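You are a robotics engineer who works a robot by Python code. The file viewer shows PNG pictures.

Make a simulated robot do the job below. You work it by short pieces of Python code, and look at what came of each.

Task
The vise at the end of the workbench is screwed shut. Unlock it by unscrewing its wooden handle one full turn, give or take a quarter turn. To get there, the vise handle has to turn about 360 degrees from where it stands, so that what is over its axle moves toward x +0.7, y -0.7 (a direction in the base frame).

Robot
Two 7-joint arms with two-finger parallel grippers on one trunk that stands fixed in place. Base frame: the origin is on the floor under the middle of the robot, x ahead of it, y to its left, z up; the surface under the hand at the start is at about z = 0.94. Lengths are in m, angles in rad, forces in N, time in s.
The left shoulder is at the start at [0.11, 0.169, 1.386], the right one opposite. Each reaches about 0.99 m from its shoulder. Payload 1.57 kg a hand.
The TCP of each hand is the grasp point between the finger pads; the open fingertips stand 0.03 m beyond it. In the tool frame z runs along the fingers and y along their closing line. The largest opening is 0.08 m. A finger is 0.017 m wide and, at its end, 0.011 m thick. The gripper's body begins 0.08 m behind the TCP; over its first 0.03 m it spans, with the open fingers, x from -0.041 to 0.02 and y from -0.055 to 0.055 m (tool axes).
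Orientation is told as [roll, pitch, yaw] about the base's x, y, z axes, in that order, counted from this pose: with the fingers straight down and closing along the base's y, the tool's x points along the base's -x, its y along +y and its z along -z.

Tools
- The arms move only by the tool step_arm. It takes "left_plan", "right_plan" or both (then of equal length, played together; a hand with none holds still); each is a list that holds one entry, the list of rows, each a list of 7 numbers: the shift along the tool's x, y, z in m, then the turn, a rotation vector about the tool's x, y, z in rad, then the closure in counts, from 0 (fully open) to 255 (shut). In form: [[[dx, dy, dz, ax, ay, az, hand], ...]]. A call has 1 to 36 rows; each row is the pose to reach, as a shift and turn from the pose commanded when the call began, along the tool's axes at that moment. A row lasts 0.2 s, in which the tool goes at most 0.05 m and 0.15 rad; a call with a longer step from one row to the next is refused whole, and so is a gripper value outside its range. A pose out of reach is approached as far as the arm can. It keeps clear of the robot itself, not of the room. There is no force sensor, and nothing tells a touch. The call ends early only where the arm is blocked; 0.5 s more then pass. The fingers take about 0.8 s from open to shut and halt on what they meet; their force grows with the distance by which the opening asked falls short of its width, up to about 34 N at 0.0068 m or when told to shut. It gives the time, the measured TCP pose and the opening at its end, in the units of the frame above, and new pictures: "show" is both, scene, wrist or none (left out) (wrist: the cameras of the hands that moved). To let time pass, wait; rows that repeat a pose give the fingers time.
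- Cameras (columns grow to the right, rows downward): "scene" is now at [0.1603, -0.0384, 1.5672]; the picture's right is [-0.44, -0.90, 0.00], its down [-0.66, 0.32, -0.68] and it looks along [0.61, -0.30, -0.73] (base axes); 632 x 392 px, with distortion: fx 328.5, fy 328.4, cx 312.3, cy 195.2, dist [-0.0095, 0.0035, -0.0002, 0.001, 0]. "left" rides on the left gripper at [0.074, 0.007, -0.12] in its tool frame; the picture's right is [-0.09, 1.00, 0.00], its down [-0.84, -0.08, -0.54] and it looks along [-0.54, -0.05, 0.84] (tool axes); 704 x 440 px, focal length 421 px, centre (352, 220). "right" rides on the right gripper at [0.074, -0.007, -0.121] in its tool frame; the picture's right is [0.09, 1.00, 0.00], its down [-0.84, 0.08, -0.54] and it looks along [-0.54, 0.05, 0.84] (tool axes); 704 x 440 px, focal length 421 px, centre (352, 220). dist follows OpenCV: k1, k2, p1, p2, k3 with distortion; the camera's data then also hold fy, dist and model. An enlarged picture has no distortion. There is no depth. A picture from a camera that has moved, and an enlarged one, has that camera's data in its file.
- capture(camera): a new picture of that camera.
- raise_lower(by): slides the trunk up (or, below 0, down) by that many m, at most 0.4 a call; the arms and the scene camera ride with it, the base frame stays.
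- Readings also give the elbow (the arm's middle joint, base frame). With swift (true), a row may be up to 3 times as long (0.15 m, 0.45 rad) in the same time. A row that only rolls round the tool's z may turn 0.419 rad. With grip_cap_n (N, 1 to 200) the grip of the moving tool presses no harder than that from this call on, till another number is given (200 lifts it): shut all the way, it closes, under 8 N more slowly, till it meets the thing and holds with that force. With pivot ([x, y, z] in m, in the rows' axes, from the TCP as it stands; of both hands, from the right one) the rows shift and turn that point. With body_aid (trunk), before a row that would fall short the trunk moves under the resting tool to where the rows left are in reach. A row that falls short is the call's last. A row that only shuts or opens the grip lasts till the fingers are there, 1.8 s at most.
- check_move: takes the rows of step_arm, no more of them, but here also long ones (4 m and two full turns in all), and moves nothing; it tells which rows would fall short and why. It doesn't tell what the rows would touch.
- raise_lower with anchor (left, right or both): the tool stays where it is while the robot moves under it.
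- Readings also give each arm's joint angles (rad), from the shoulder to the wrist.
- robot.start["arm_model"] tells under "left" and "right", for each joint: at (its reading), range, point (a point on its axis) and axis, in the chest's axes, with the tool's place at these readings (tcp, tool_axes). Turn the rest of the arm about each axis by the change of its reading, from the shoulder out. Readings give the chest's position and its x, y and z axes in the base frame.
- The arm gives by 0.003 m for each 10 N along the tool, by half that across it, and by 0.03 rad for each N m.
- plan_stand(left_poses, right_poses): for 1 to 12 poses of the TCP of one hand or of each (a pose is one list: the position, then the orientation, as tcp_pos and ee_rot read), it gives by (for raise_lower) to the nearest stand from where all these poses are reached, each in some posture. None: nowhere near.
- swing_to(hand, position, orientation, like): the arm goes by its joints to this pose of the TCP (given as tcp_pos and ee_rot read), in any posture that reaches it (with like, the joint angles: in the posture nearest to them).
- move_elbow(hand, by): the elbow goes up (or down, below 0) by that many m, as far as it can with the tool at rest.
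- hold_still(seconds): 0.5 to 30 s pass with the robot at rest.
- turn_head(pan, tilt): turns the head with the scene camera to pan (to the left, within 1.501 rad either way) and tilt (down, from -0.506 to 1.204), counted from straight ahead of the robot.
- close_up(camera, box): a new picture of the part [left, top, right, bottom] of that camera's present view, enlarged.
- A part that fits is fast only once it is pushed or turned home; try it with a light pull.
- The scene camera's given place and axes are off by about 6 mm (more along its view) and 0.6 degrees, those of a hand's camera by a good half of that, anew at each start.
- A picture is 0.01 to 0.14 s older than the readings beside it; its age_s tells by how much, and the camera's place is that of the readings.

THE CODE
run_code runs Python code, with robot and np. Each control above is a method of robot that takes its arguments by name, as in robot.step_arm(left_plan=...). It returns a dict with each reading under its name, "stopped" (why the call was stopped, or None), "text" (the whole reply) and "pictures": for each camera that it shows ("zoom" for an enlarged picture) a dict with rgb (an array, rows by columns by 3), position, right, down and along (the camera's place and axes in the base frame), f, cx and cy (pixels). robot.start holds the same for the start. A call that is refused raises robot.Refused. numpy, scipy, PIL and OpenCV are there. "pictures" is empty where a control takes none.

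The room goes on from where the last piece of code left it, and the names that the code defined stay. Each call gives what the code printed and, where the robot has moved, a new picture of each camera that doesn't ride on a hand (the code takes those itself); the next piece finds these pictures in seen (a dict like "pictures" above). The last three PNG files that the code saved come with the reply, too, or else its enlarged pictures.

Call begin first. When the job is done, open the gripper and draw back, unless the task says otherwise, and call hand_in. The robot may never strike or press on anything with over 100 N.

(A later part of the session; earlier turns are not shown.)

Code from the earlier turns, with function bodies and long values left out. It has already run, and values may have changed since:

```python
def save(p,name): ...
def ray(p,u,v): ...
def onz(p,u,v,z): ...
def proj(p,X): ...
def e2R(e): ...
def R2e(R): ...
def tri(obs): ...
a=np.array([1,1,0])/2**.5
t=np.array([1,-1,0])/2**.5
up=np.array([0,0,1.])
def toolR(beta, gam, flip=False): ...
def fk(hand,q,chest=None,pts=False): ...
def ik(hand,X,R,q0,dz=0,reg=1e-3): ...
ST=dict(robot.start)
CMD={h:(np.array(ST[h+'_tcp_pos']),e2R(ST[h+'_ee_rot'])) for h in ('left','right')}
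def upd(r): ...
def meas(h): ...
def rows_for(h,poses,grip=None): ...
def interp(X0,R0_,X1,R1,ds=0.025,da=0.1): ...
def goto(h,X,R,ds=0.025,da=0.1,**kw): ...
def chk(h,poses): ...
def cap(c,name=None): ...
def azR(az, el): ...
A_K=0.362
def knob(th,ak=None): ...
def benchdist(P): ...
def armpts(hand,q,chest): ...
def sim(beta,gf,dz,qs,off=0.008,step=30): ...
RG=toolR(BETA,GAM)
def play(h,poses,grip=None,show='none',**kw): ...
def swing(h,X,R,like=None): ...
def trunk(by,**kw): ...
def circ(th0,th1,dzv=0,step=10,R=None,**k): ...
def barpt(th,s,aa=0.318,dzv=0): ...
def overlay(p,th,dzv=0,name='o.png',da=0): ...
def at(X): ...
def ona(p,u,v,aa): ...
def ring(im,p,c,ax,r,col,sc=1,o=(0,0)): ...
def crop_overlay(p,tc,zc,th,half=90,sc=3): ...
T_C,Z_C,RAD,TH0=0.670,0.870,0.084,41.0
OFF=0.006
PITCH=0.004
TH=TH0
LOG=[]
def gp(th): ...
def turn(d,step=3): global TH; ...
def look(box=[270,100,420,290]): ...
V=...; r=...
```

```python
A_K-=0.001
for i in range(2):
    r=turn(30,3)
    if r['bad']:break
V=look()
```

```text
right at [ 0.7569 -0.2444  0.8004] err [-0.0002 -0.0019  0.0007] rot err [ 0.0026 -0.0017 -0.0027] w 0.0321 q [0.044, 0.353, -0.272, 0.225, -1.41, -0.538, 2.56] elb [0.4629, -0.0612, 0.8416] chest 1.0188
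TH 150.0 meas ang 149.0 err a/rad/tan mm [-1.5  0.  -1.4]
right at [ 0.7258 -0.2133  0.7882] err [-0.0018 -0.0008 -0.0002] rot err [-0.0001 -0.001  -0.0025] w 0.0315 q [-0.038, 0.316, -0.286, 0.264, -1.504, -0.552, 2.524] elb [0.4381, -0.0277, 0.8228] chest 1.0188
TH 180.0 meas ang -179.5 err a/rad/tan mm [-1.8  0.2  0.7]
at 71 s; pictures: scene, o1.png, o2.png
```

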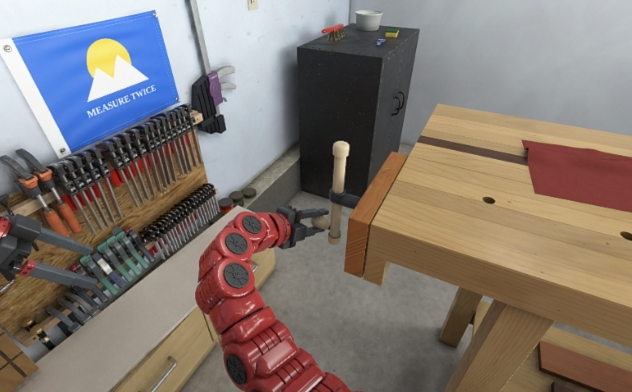

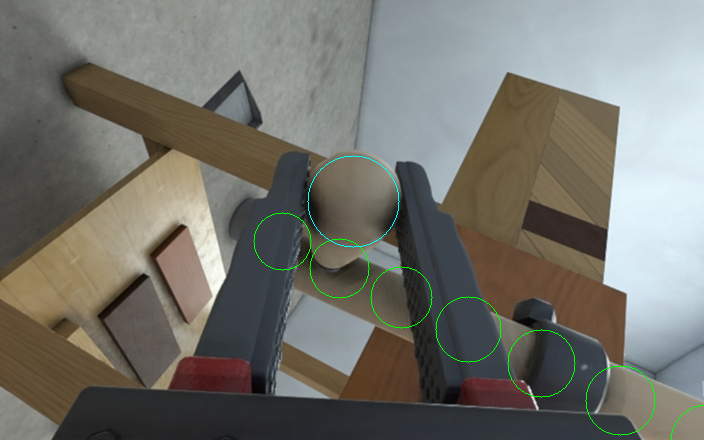

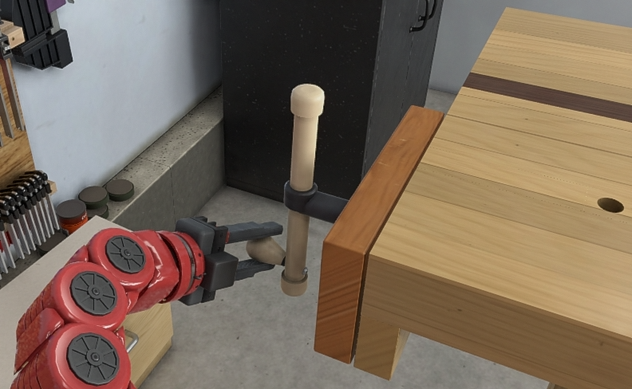

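```python
for i in range(3):
    r=turn(25,3)
    if r['bad'] or ST['right_grip_width']<0.028:break
V=look()
```

```text
right at [ 0.7004 -0.1879  0.7951] err [-0.0023 -0.0007 -0.0012] rot err [-0.0071  0.0089  0.0026] w 0.0315 q [-0.11, 0.3, -0.298, 0.291, -1.583, -0.565, 2.464] elb [0.4159, -0.0049, 0.8162] chest 1.0179
TH 205.0 meas ang -154.6 err a/rad/tan mm [-2.1  1.6  0.5]
right at [ 0.6814 -0.1671  0.8178] err [-0.0011 -0.0005 -0.0006] rot err [-0.0103  0.0163  0.0055] w 0.032 q [-0.173, 0.298, -0.311, 0.314, -1.651, -0.583, 2.386] elb [0.4029, 0.013, 0.8264] chest 1.0179
TH 230.0 meas ang -130.1 err a/rad/tan mm [-1.1  0.8 -0.2]
right at [ 0.6699 -0.1568  0.8502] err [-0.0009 -0.0022 -0.0005] rot err [-0.0065  0.0138  0.0033] w 0.0319 q [-0.213, 0.316, -0.318, 0.325, -1.695, -0.6, 2.318] elb [0.4021, 0.0261, 0.8471] chest 1.0179
TH 255.0 meas ang -105.5 err a/rad/tan mm [-2.2 -0.8 -0.7]
at 77 s; pictures: scene, o1.png, o2.png
```

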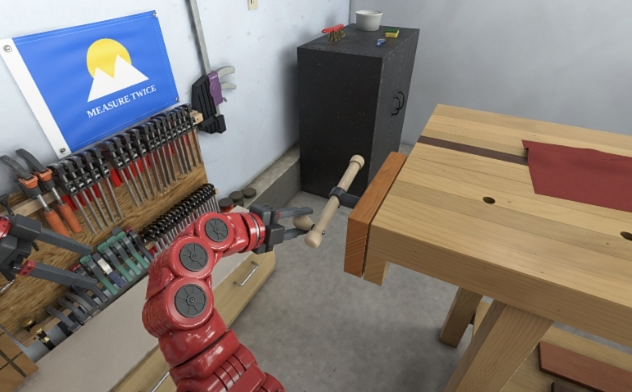

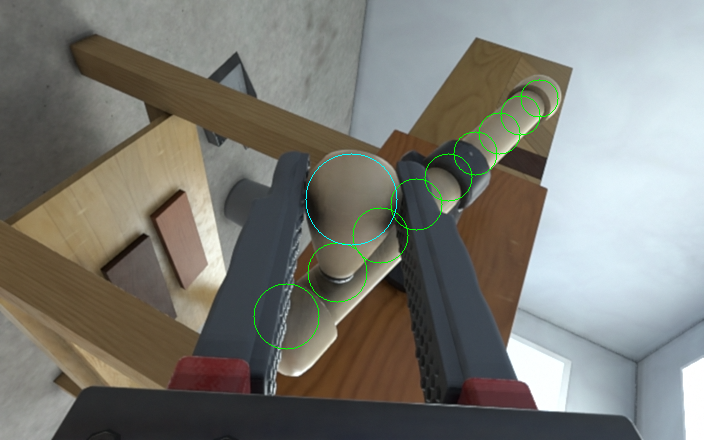

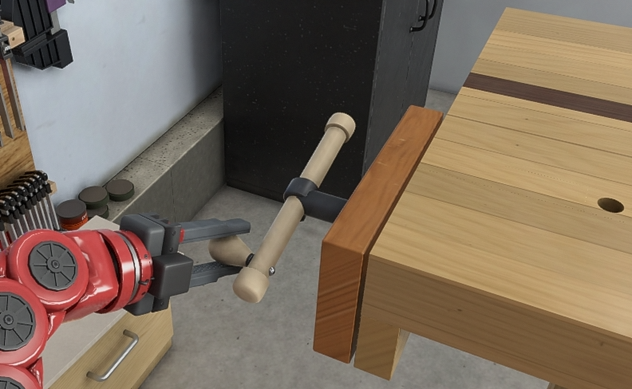

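```python
for i in range(3):
    r=turn(25,3)
    if r['bad'] or ST['right_grip_width']<0.028:break
V=look()
```

```text
right at [ 0.6684 -0.1544  0.8843] err [-0.0015 -0.0011 -0.0027] rot err [-0.0038  0.0131  0.005 ] w 0.032 q [-0.236, 0.332, -0.305, 0.33, -1.693, -0.611, 2.262] elb [0.4067, 0.0291, 0.8694] chest 1.0278
TH 280.0 meas ang -81.9 err a/rad/tan mm [-1.9 -0.2 -2.7]
right at [ 0.679  -0.1635  0.9203] err [-0.0009 -0.0006 -0.0003] rot err [-0.006   0.013   0.0033] w 0.0319 q [-0.208, 0.365, -0.298, 0.318, -1.656, -0.62, 2.215] elb [0.4191, 0.0249, 0.8971] chest 1.0288
TH 305.0 meas ang -55.3 err a/rad/tan mm [-1.1  0.  -0.4]
right at [ 0.6951 -0.1821  0.9424] err [-0.004  -0.0004 -0.0028] rot err [-0.0045  0.0104  0.0043] w 0.0316 q [-0.157, 0.394, -0.286, 0.3, -1.581, -0.621, 2.201] elb [0.4444, 0.0067, 0.9198] chest 1.0288
TH 330.0 meas ang -32.5 err a/rad/tan mm [-3.1 -1.2 -3.6]
at 84 s; pictures: scene, o1.png, o2.png
```

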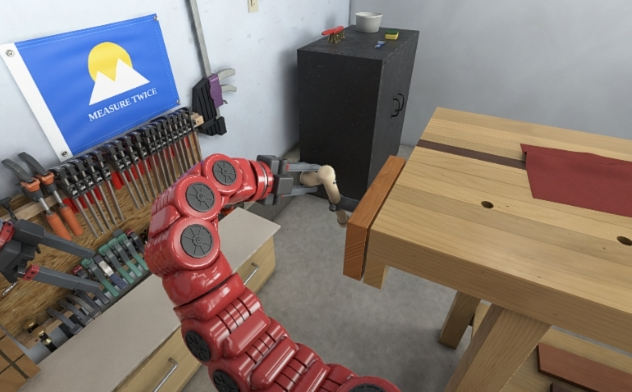

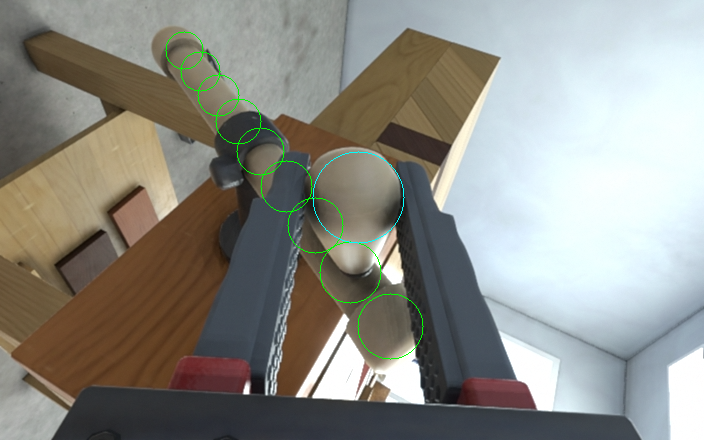

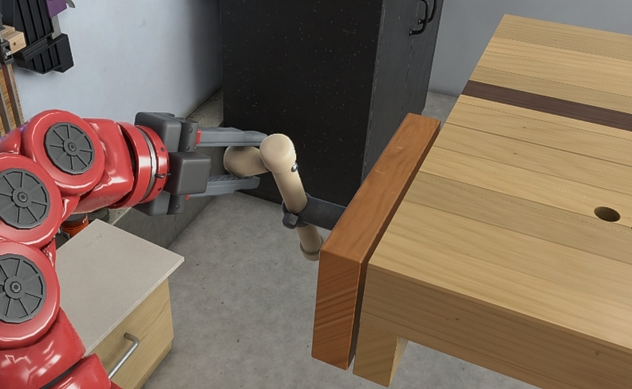

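```python
for d in (24,24,24):
    r=turn(d,3)
    if r['bad'] or ST['right_grip_width']<0.028:break
V=look()
```

```text
right at [ 0.721  -0.2042  0.9546] err [-0.0018  0.0008 -0.0014] rot err [-0.0001  0.0107  0.0018] w 0.0317 q [-0.103, 0.419, -0.265, 0.278, -1.48, -0.616, 2.22] elb [0.4616, -0.0155, 0.9318] chest 1.0286
TH 354.0 meas ang -7.3 err a/rad/tan mm [-0.7 -1.2 -1.9]
right at [ 0.7437 -0.2277  0.9529] err [-0.0038  0.0016  0.0006] rot err [ 0.0123 -0.0006  0.0003] w 0.0316 q [-0.059, 0.436, -0.236, 0.253, -1.37, -0.602, 2.285] elb [0.4797, -0.0393, 0.9413] chest 1.0284
TH 378.0 meas ang 15.4 err a/rad/tan mm [-1.5 -0.6 -3.8]
right at [ 0.7652 -0.2484  0.9362] err [-0.0039  0.0021  0.0013] rot err [ 0.0109 -0.0061 -0.0053] w 0.0317 q [-0.035, 0.443, -0.204, 0.225, -1.285, -0.581, 2.363] elb [0.4916, -0.0601, 0.9382] chest 1.0283
TH 402.0 meas ang 39.2 err a/rad/tan mm [-1.2 -1.9 -4.1]
at 91 s; pictures: scene, o1.png, o2.png
```

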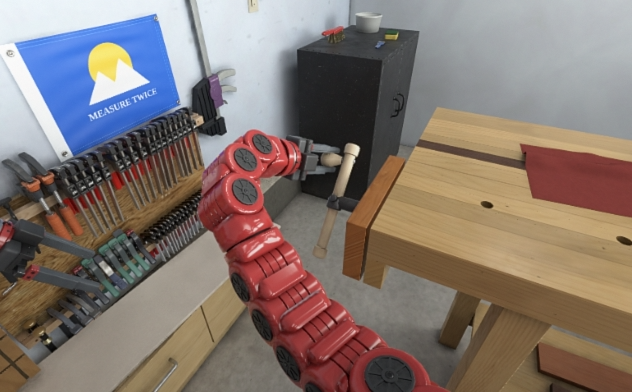

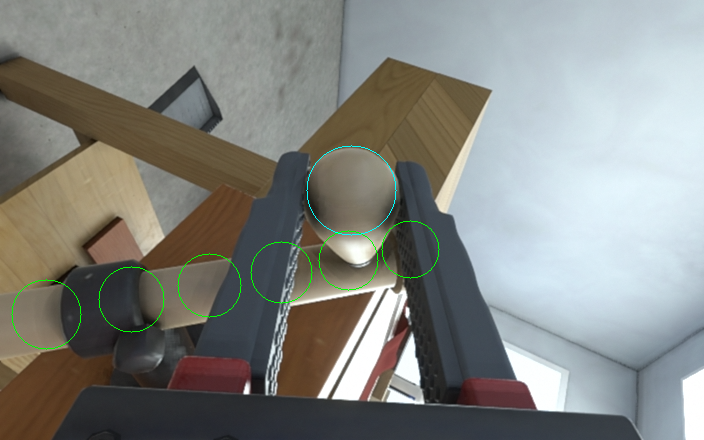

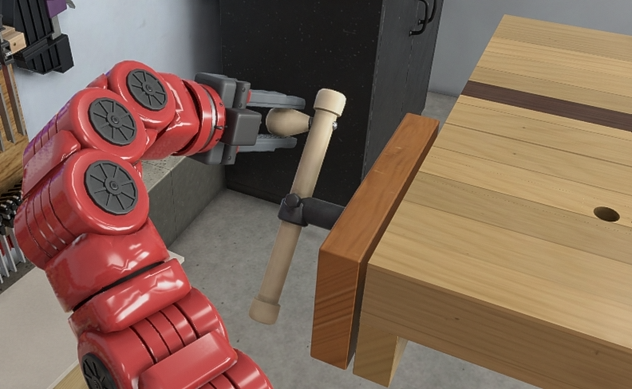

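```python
r=play('right',[CMD['right']]*6,grip=0)
r=robot.hold_still(seconds=1.5);upd(r)
V=look()
```

```text
right at [ 0.7683 -0.25    0.9351] err [-0.0008  0.0005  0.0002] rot err [-0.0004  0.0035 -0.0027] w 0.0798 q [-0.035, 0.443, -0.201, 0.222, -1.285, -0.578, 2.36] elb [0.4916, -0.0601, 0.9382] chest 1.0283
at 94 s; pictures: scene, o1.png, o2.png
```

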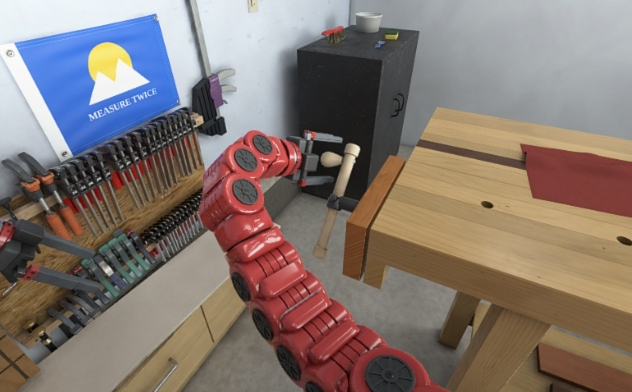

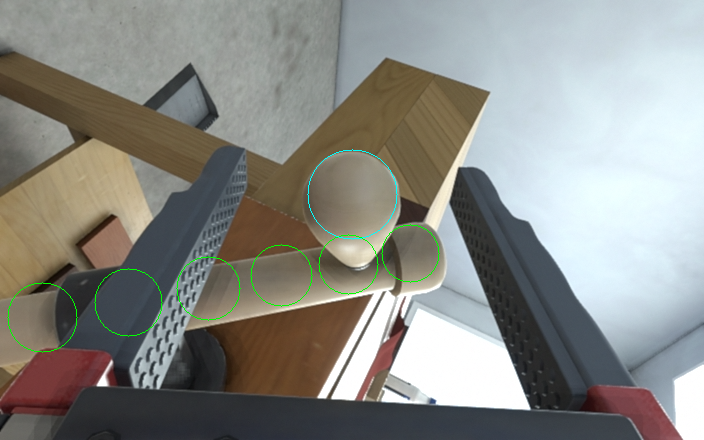

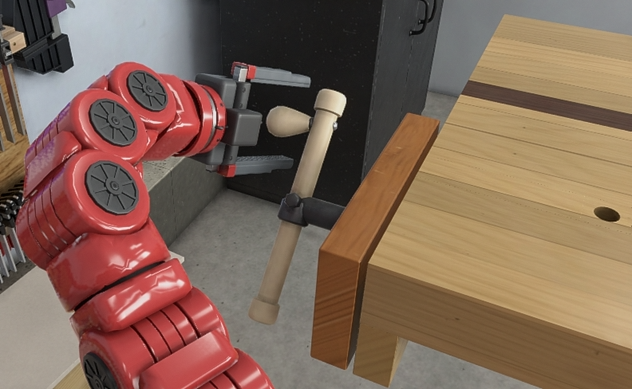

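```python
ps=interp(*CMD['right'],CMD['right'][0]-0.085*RG[:,2],RG,ds=0.015)
c=chk('right',ps)
r=play('right',ps)
if not r['bad']:
    RF1=cap('right')
    r=trunk(0.14)
    r=robot.hold_still(seconds=3);upd(r)
    RF2=cap('right');overlay(RF2,41,0,'o1.png',0.005)
    r=robot.close_up(camera='scene',box=[290,170,430,320]);SF=r['pictures']['zoom'];save(SF,'o2.png')
    LF=cap('left');overlay(LF,41,0,'o3.png',0.005)
```

```text
every row is in reach
right at [ 0.7323 -0.1821  0.9668] err [-0.001  -0.0005 -0.0026] rot err [-0.0004  0.0035 -0.0007] w 0.0798 q [-0.136, 0.454, -0.243, 0.234, -1.414, -0.628, 2.32] elb [0.4676, -0.0079, 0.9556] chest 1.0283
clock: 98.1
left_tcp_pos: [0.6801, 0.2531, 0.9951]
left_ee_rot: [-0.002, -0.612, -1.31]
left_grip_width: 0.08
left_joint angles: [0.867, 0.522, -0.278, 0.152, 0.71, -0.693, -1.237]
left_elbow: [0.457, 0.3734, 1.1397]
right_tcp_pos: [0.733, -0.182, 1.1062]
right_ee_rot: [1.148, -0.122, -2.613]
right_grip_width: 0.0798
right_joint angles: [-0.084, 0.457, -0.281, 0.227, -1.433, -0.632, 2.339]
right_elbow: [0.4713, -0.0114, 1.0974]
trunk travel left (down, up): [-0.568, 0.322]
chest position: [0.0036, 0.002, 1.1666]
chest axes: [[1.0, 0.0, -0.0035], [0.0, 1.0, -0.0011], [0.0035, 0.0011, 1.0]]
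head pan, tilt: [-0.302, 0.651]
at 101 s; pictures: scene, o1.png, o2.png, o3.png
```

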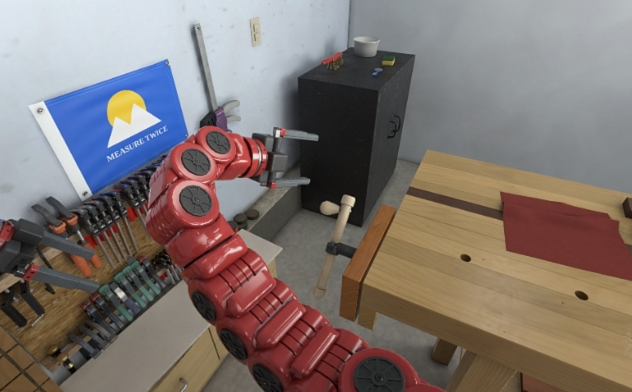

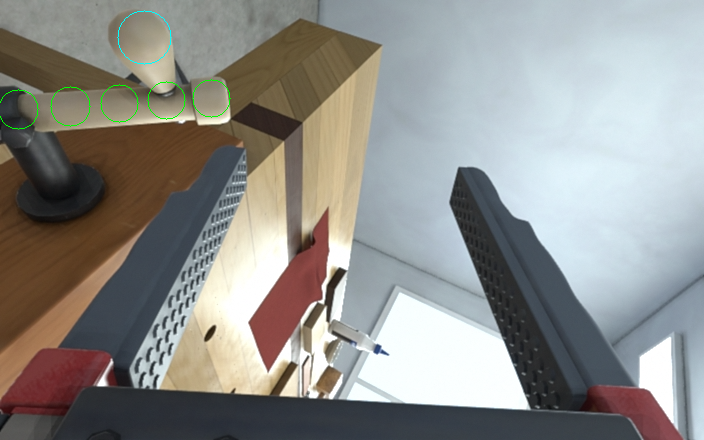

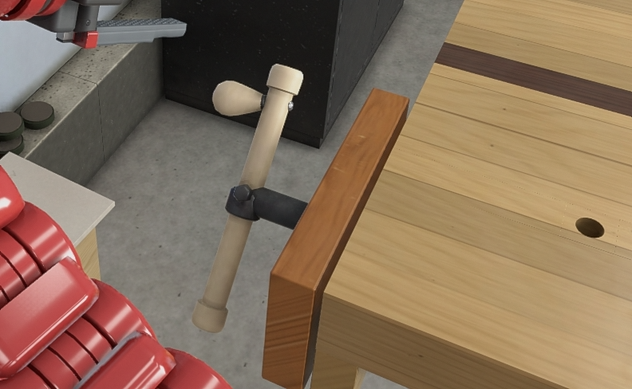

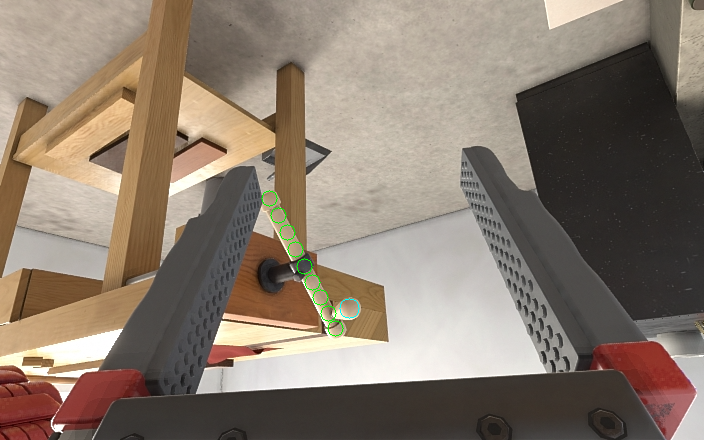

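Request:
hand_in()

```text
Handed in.
```

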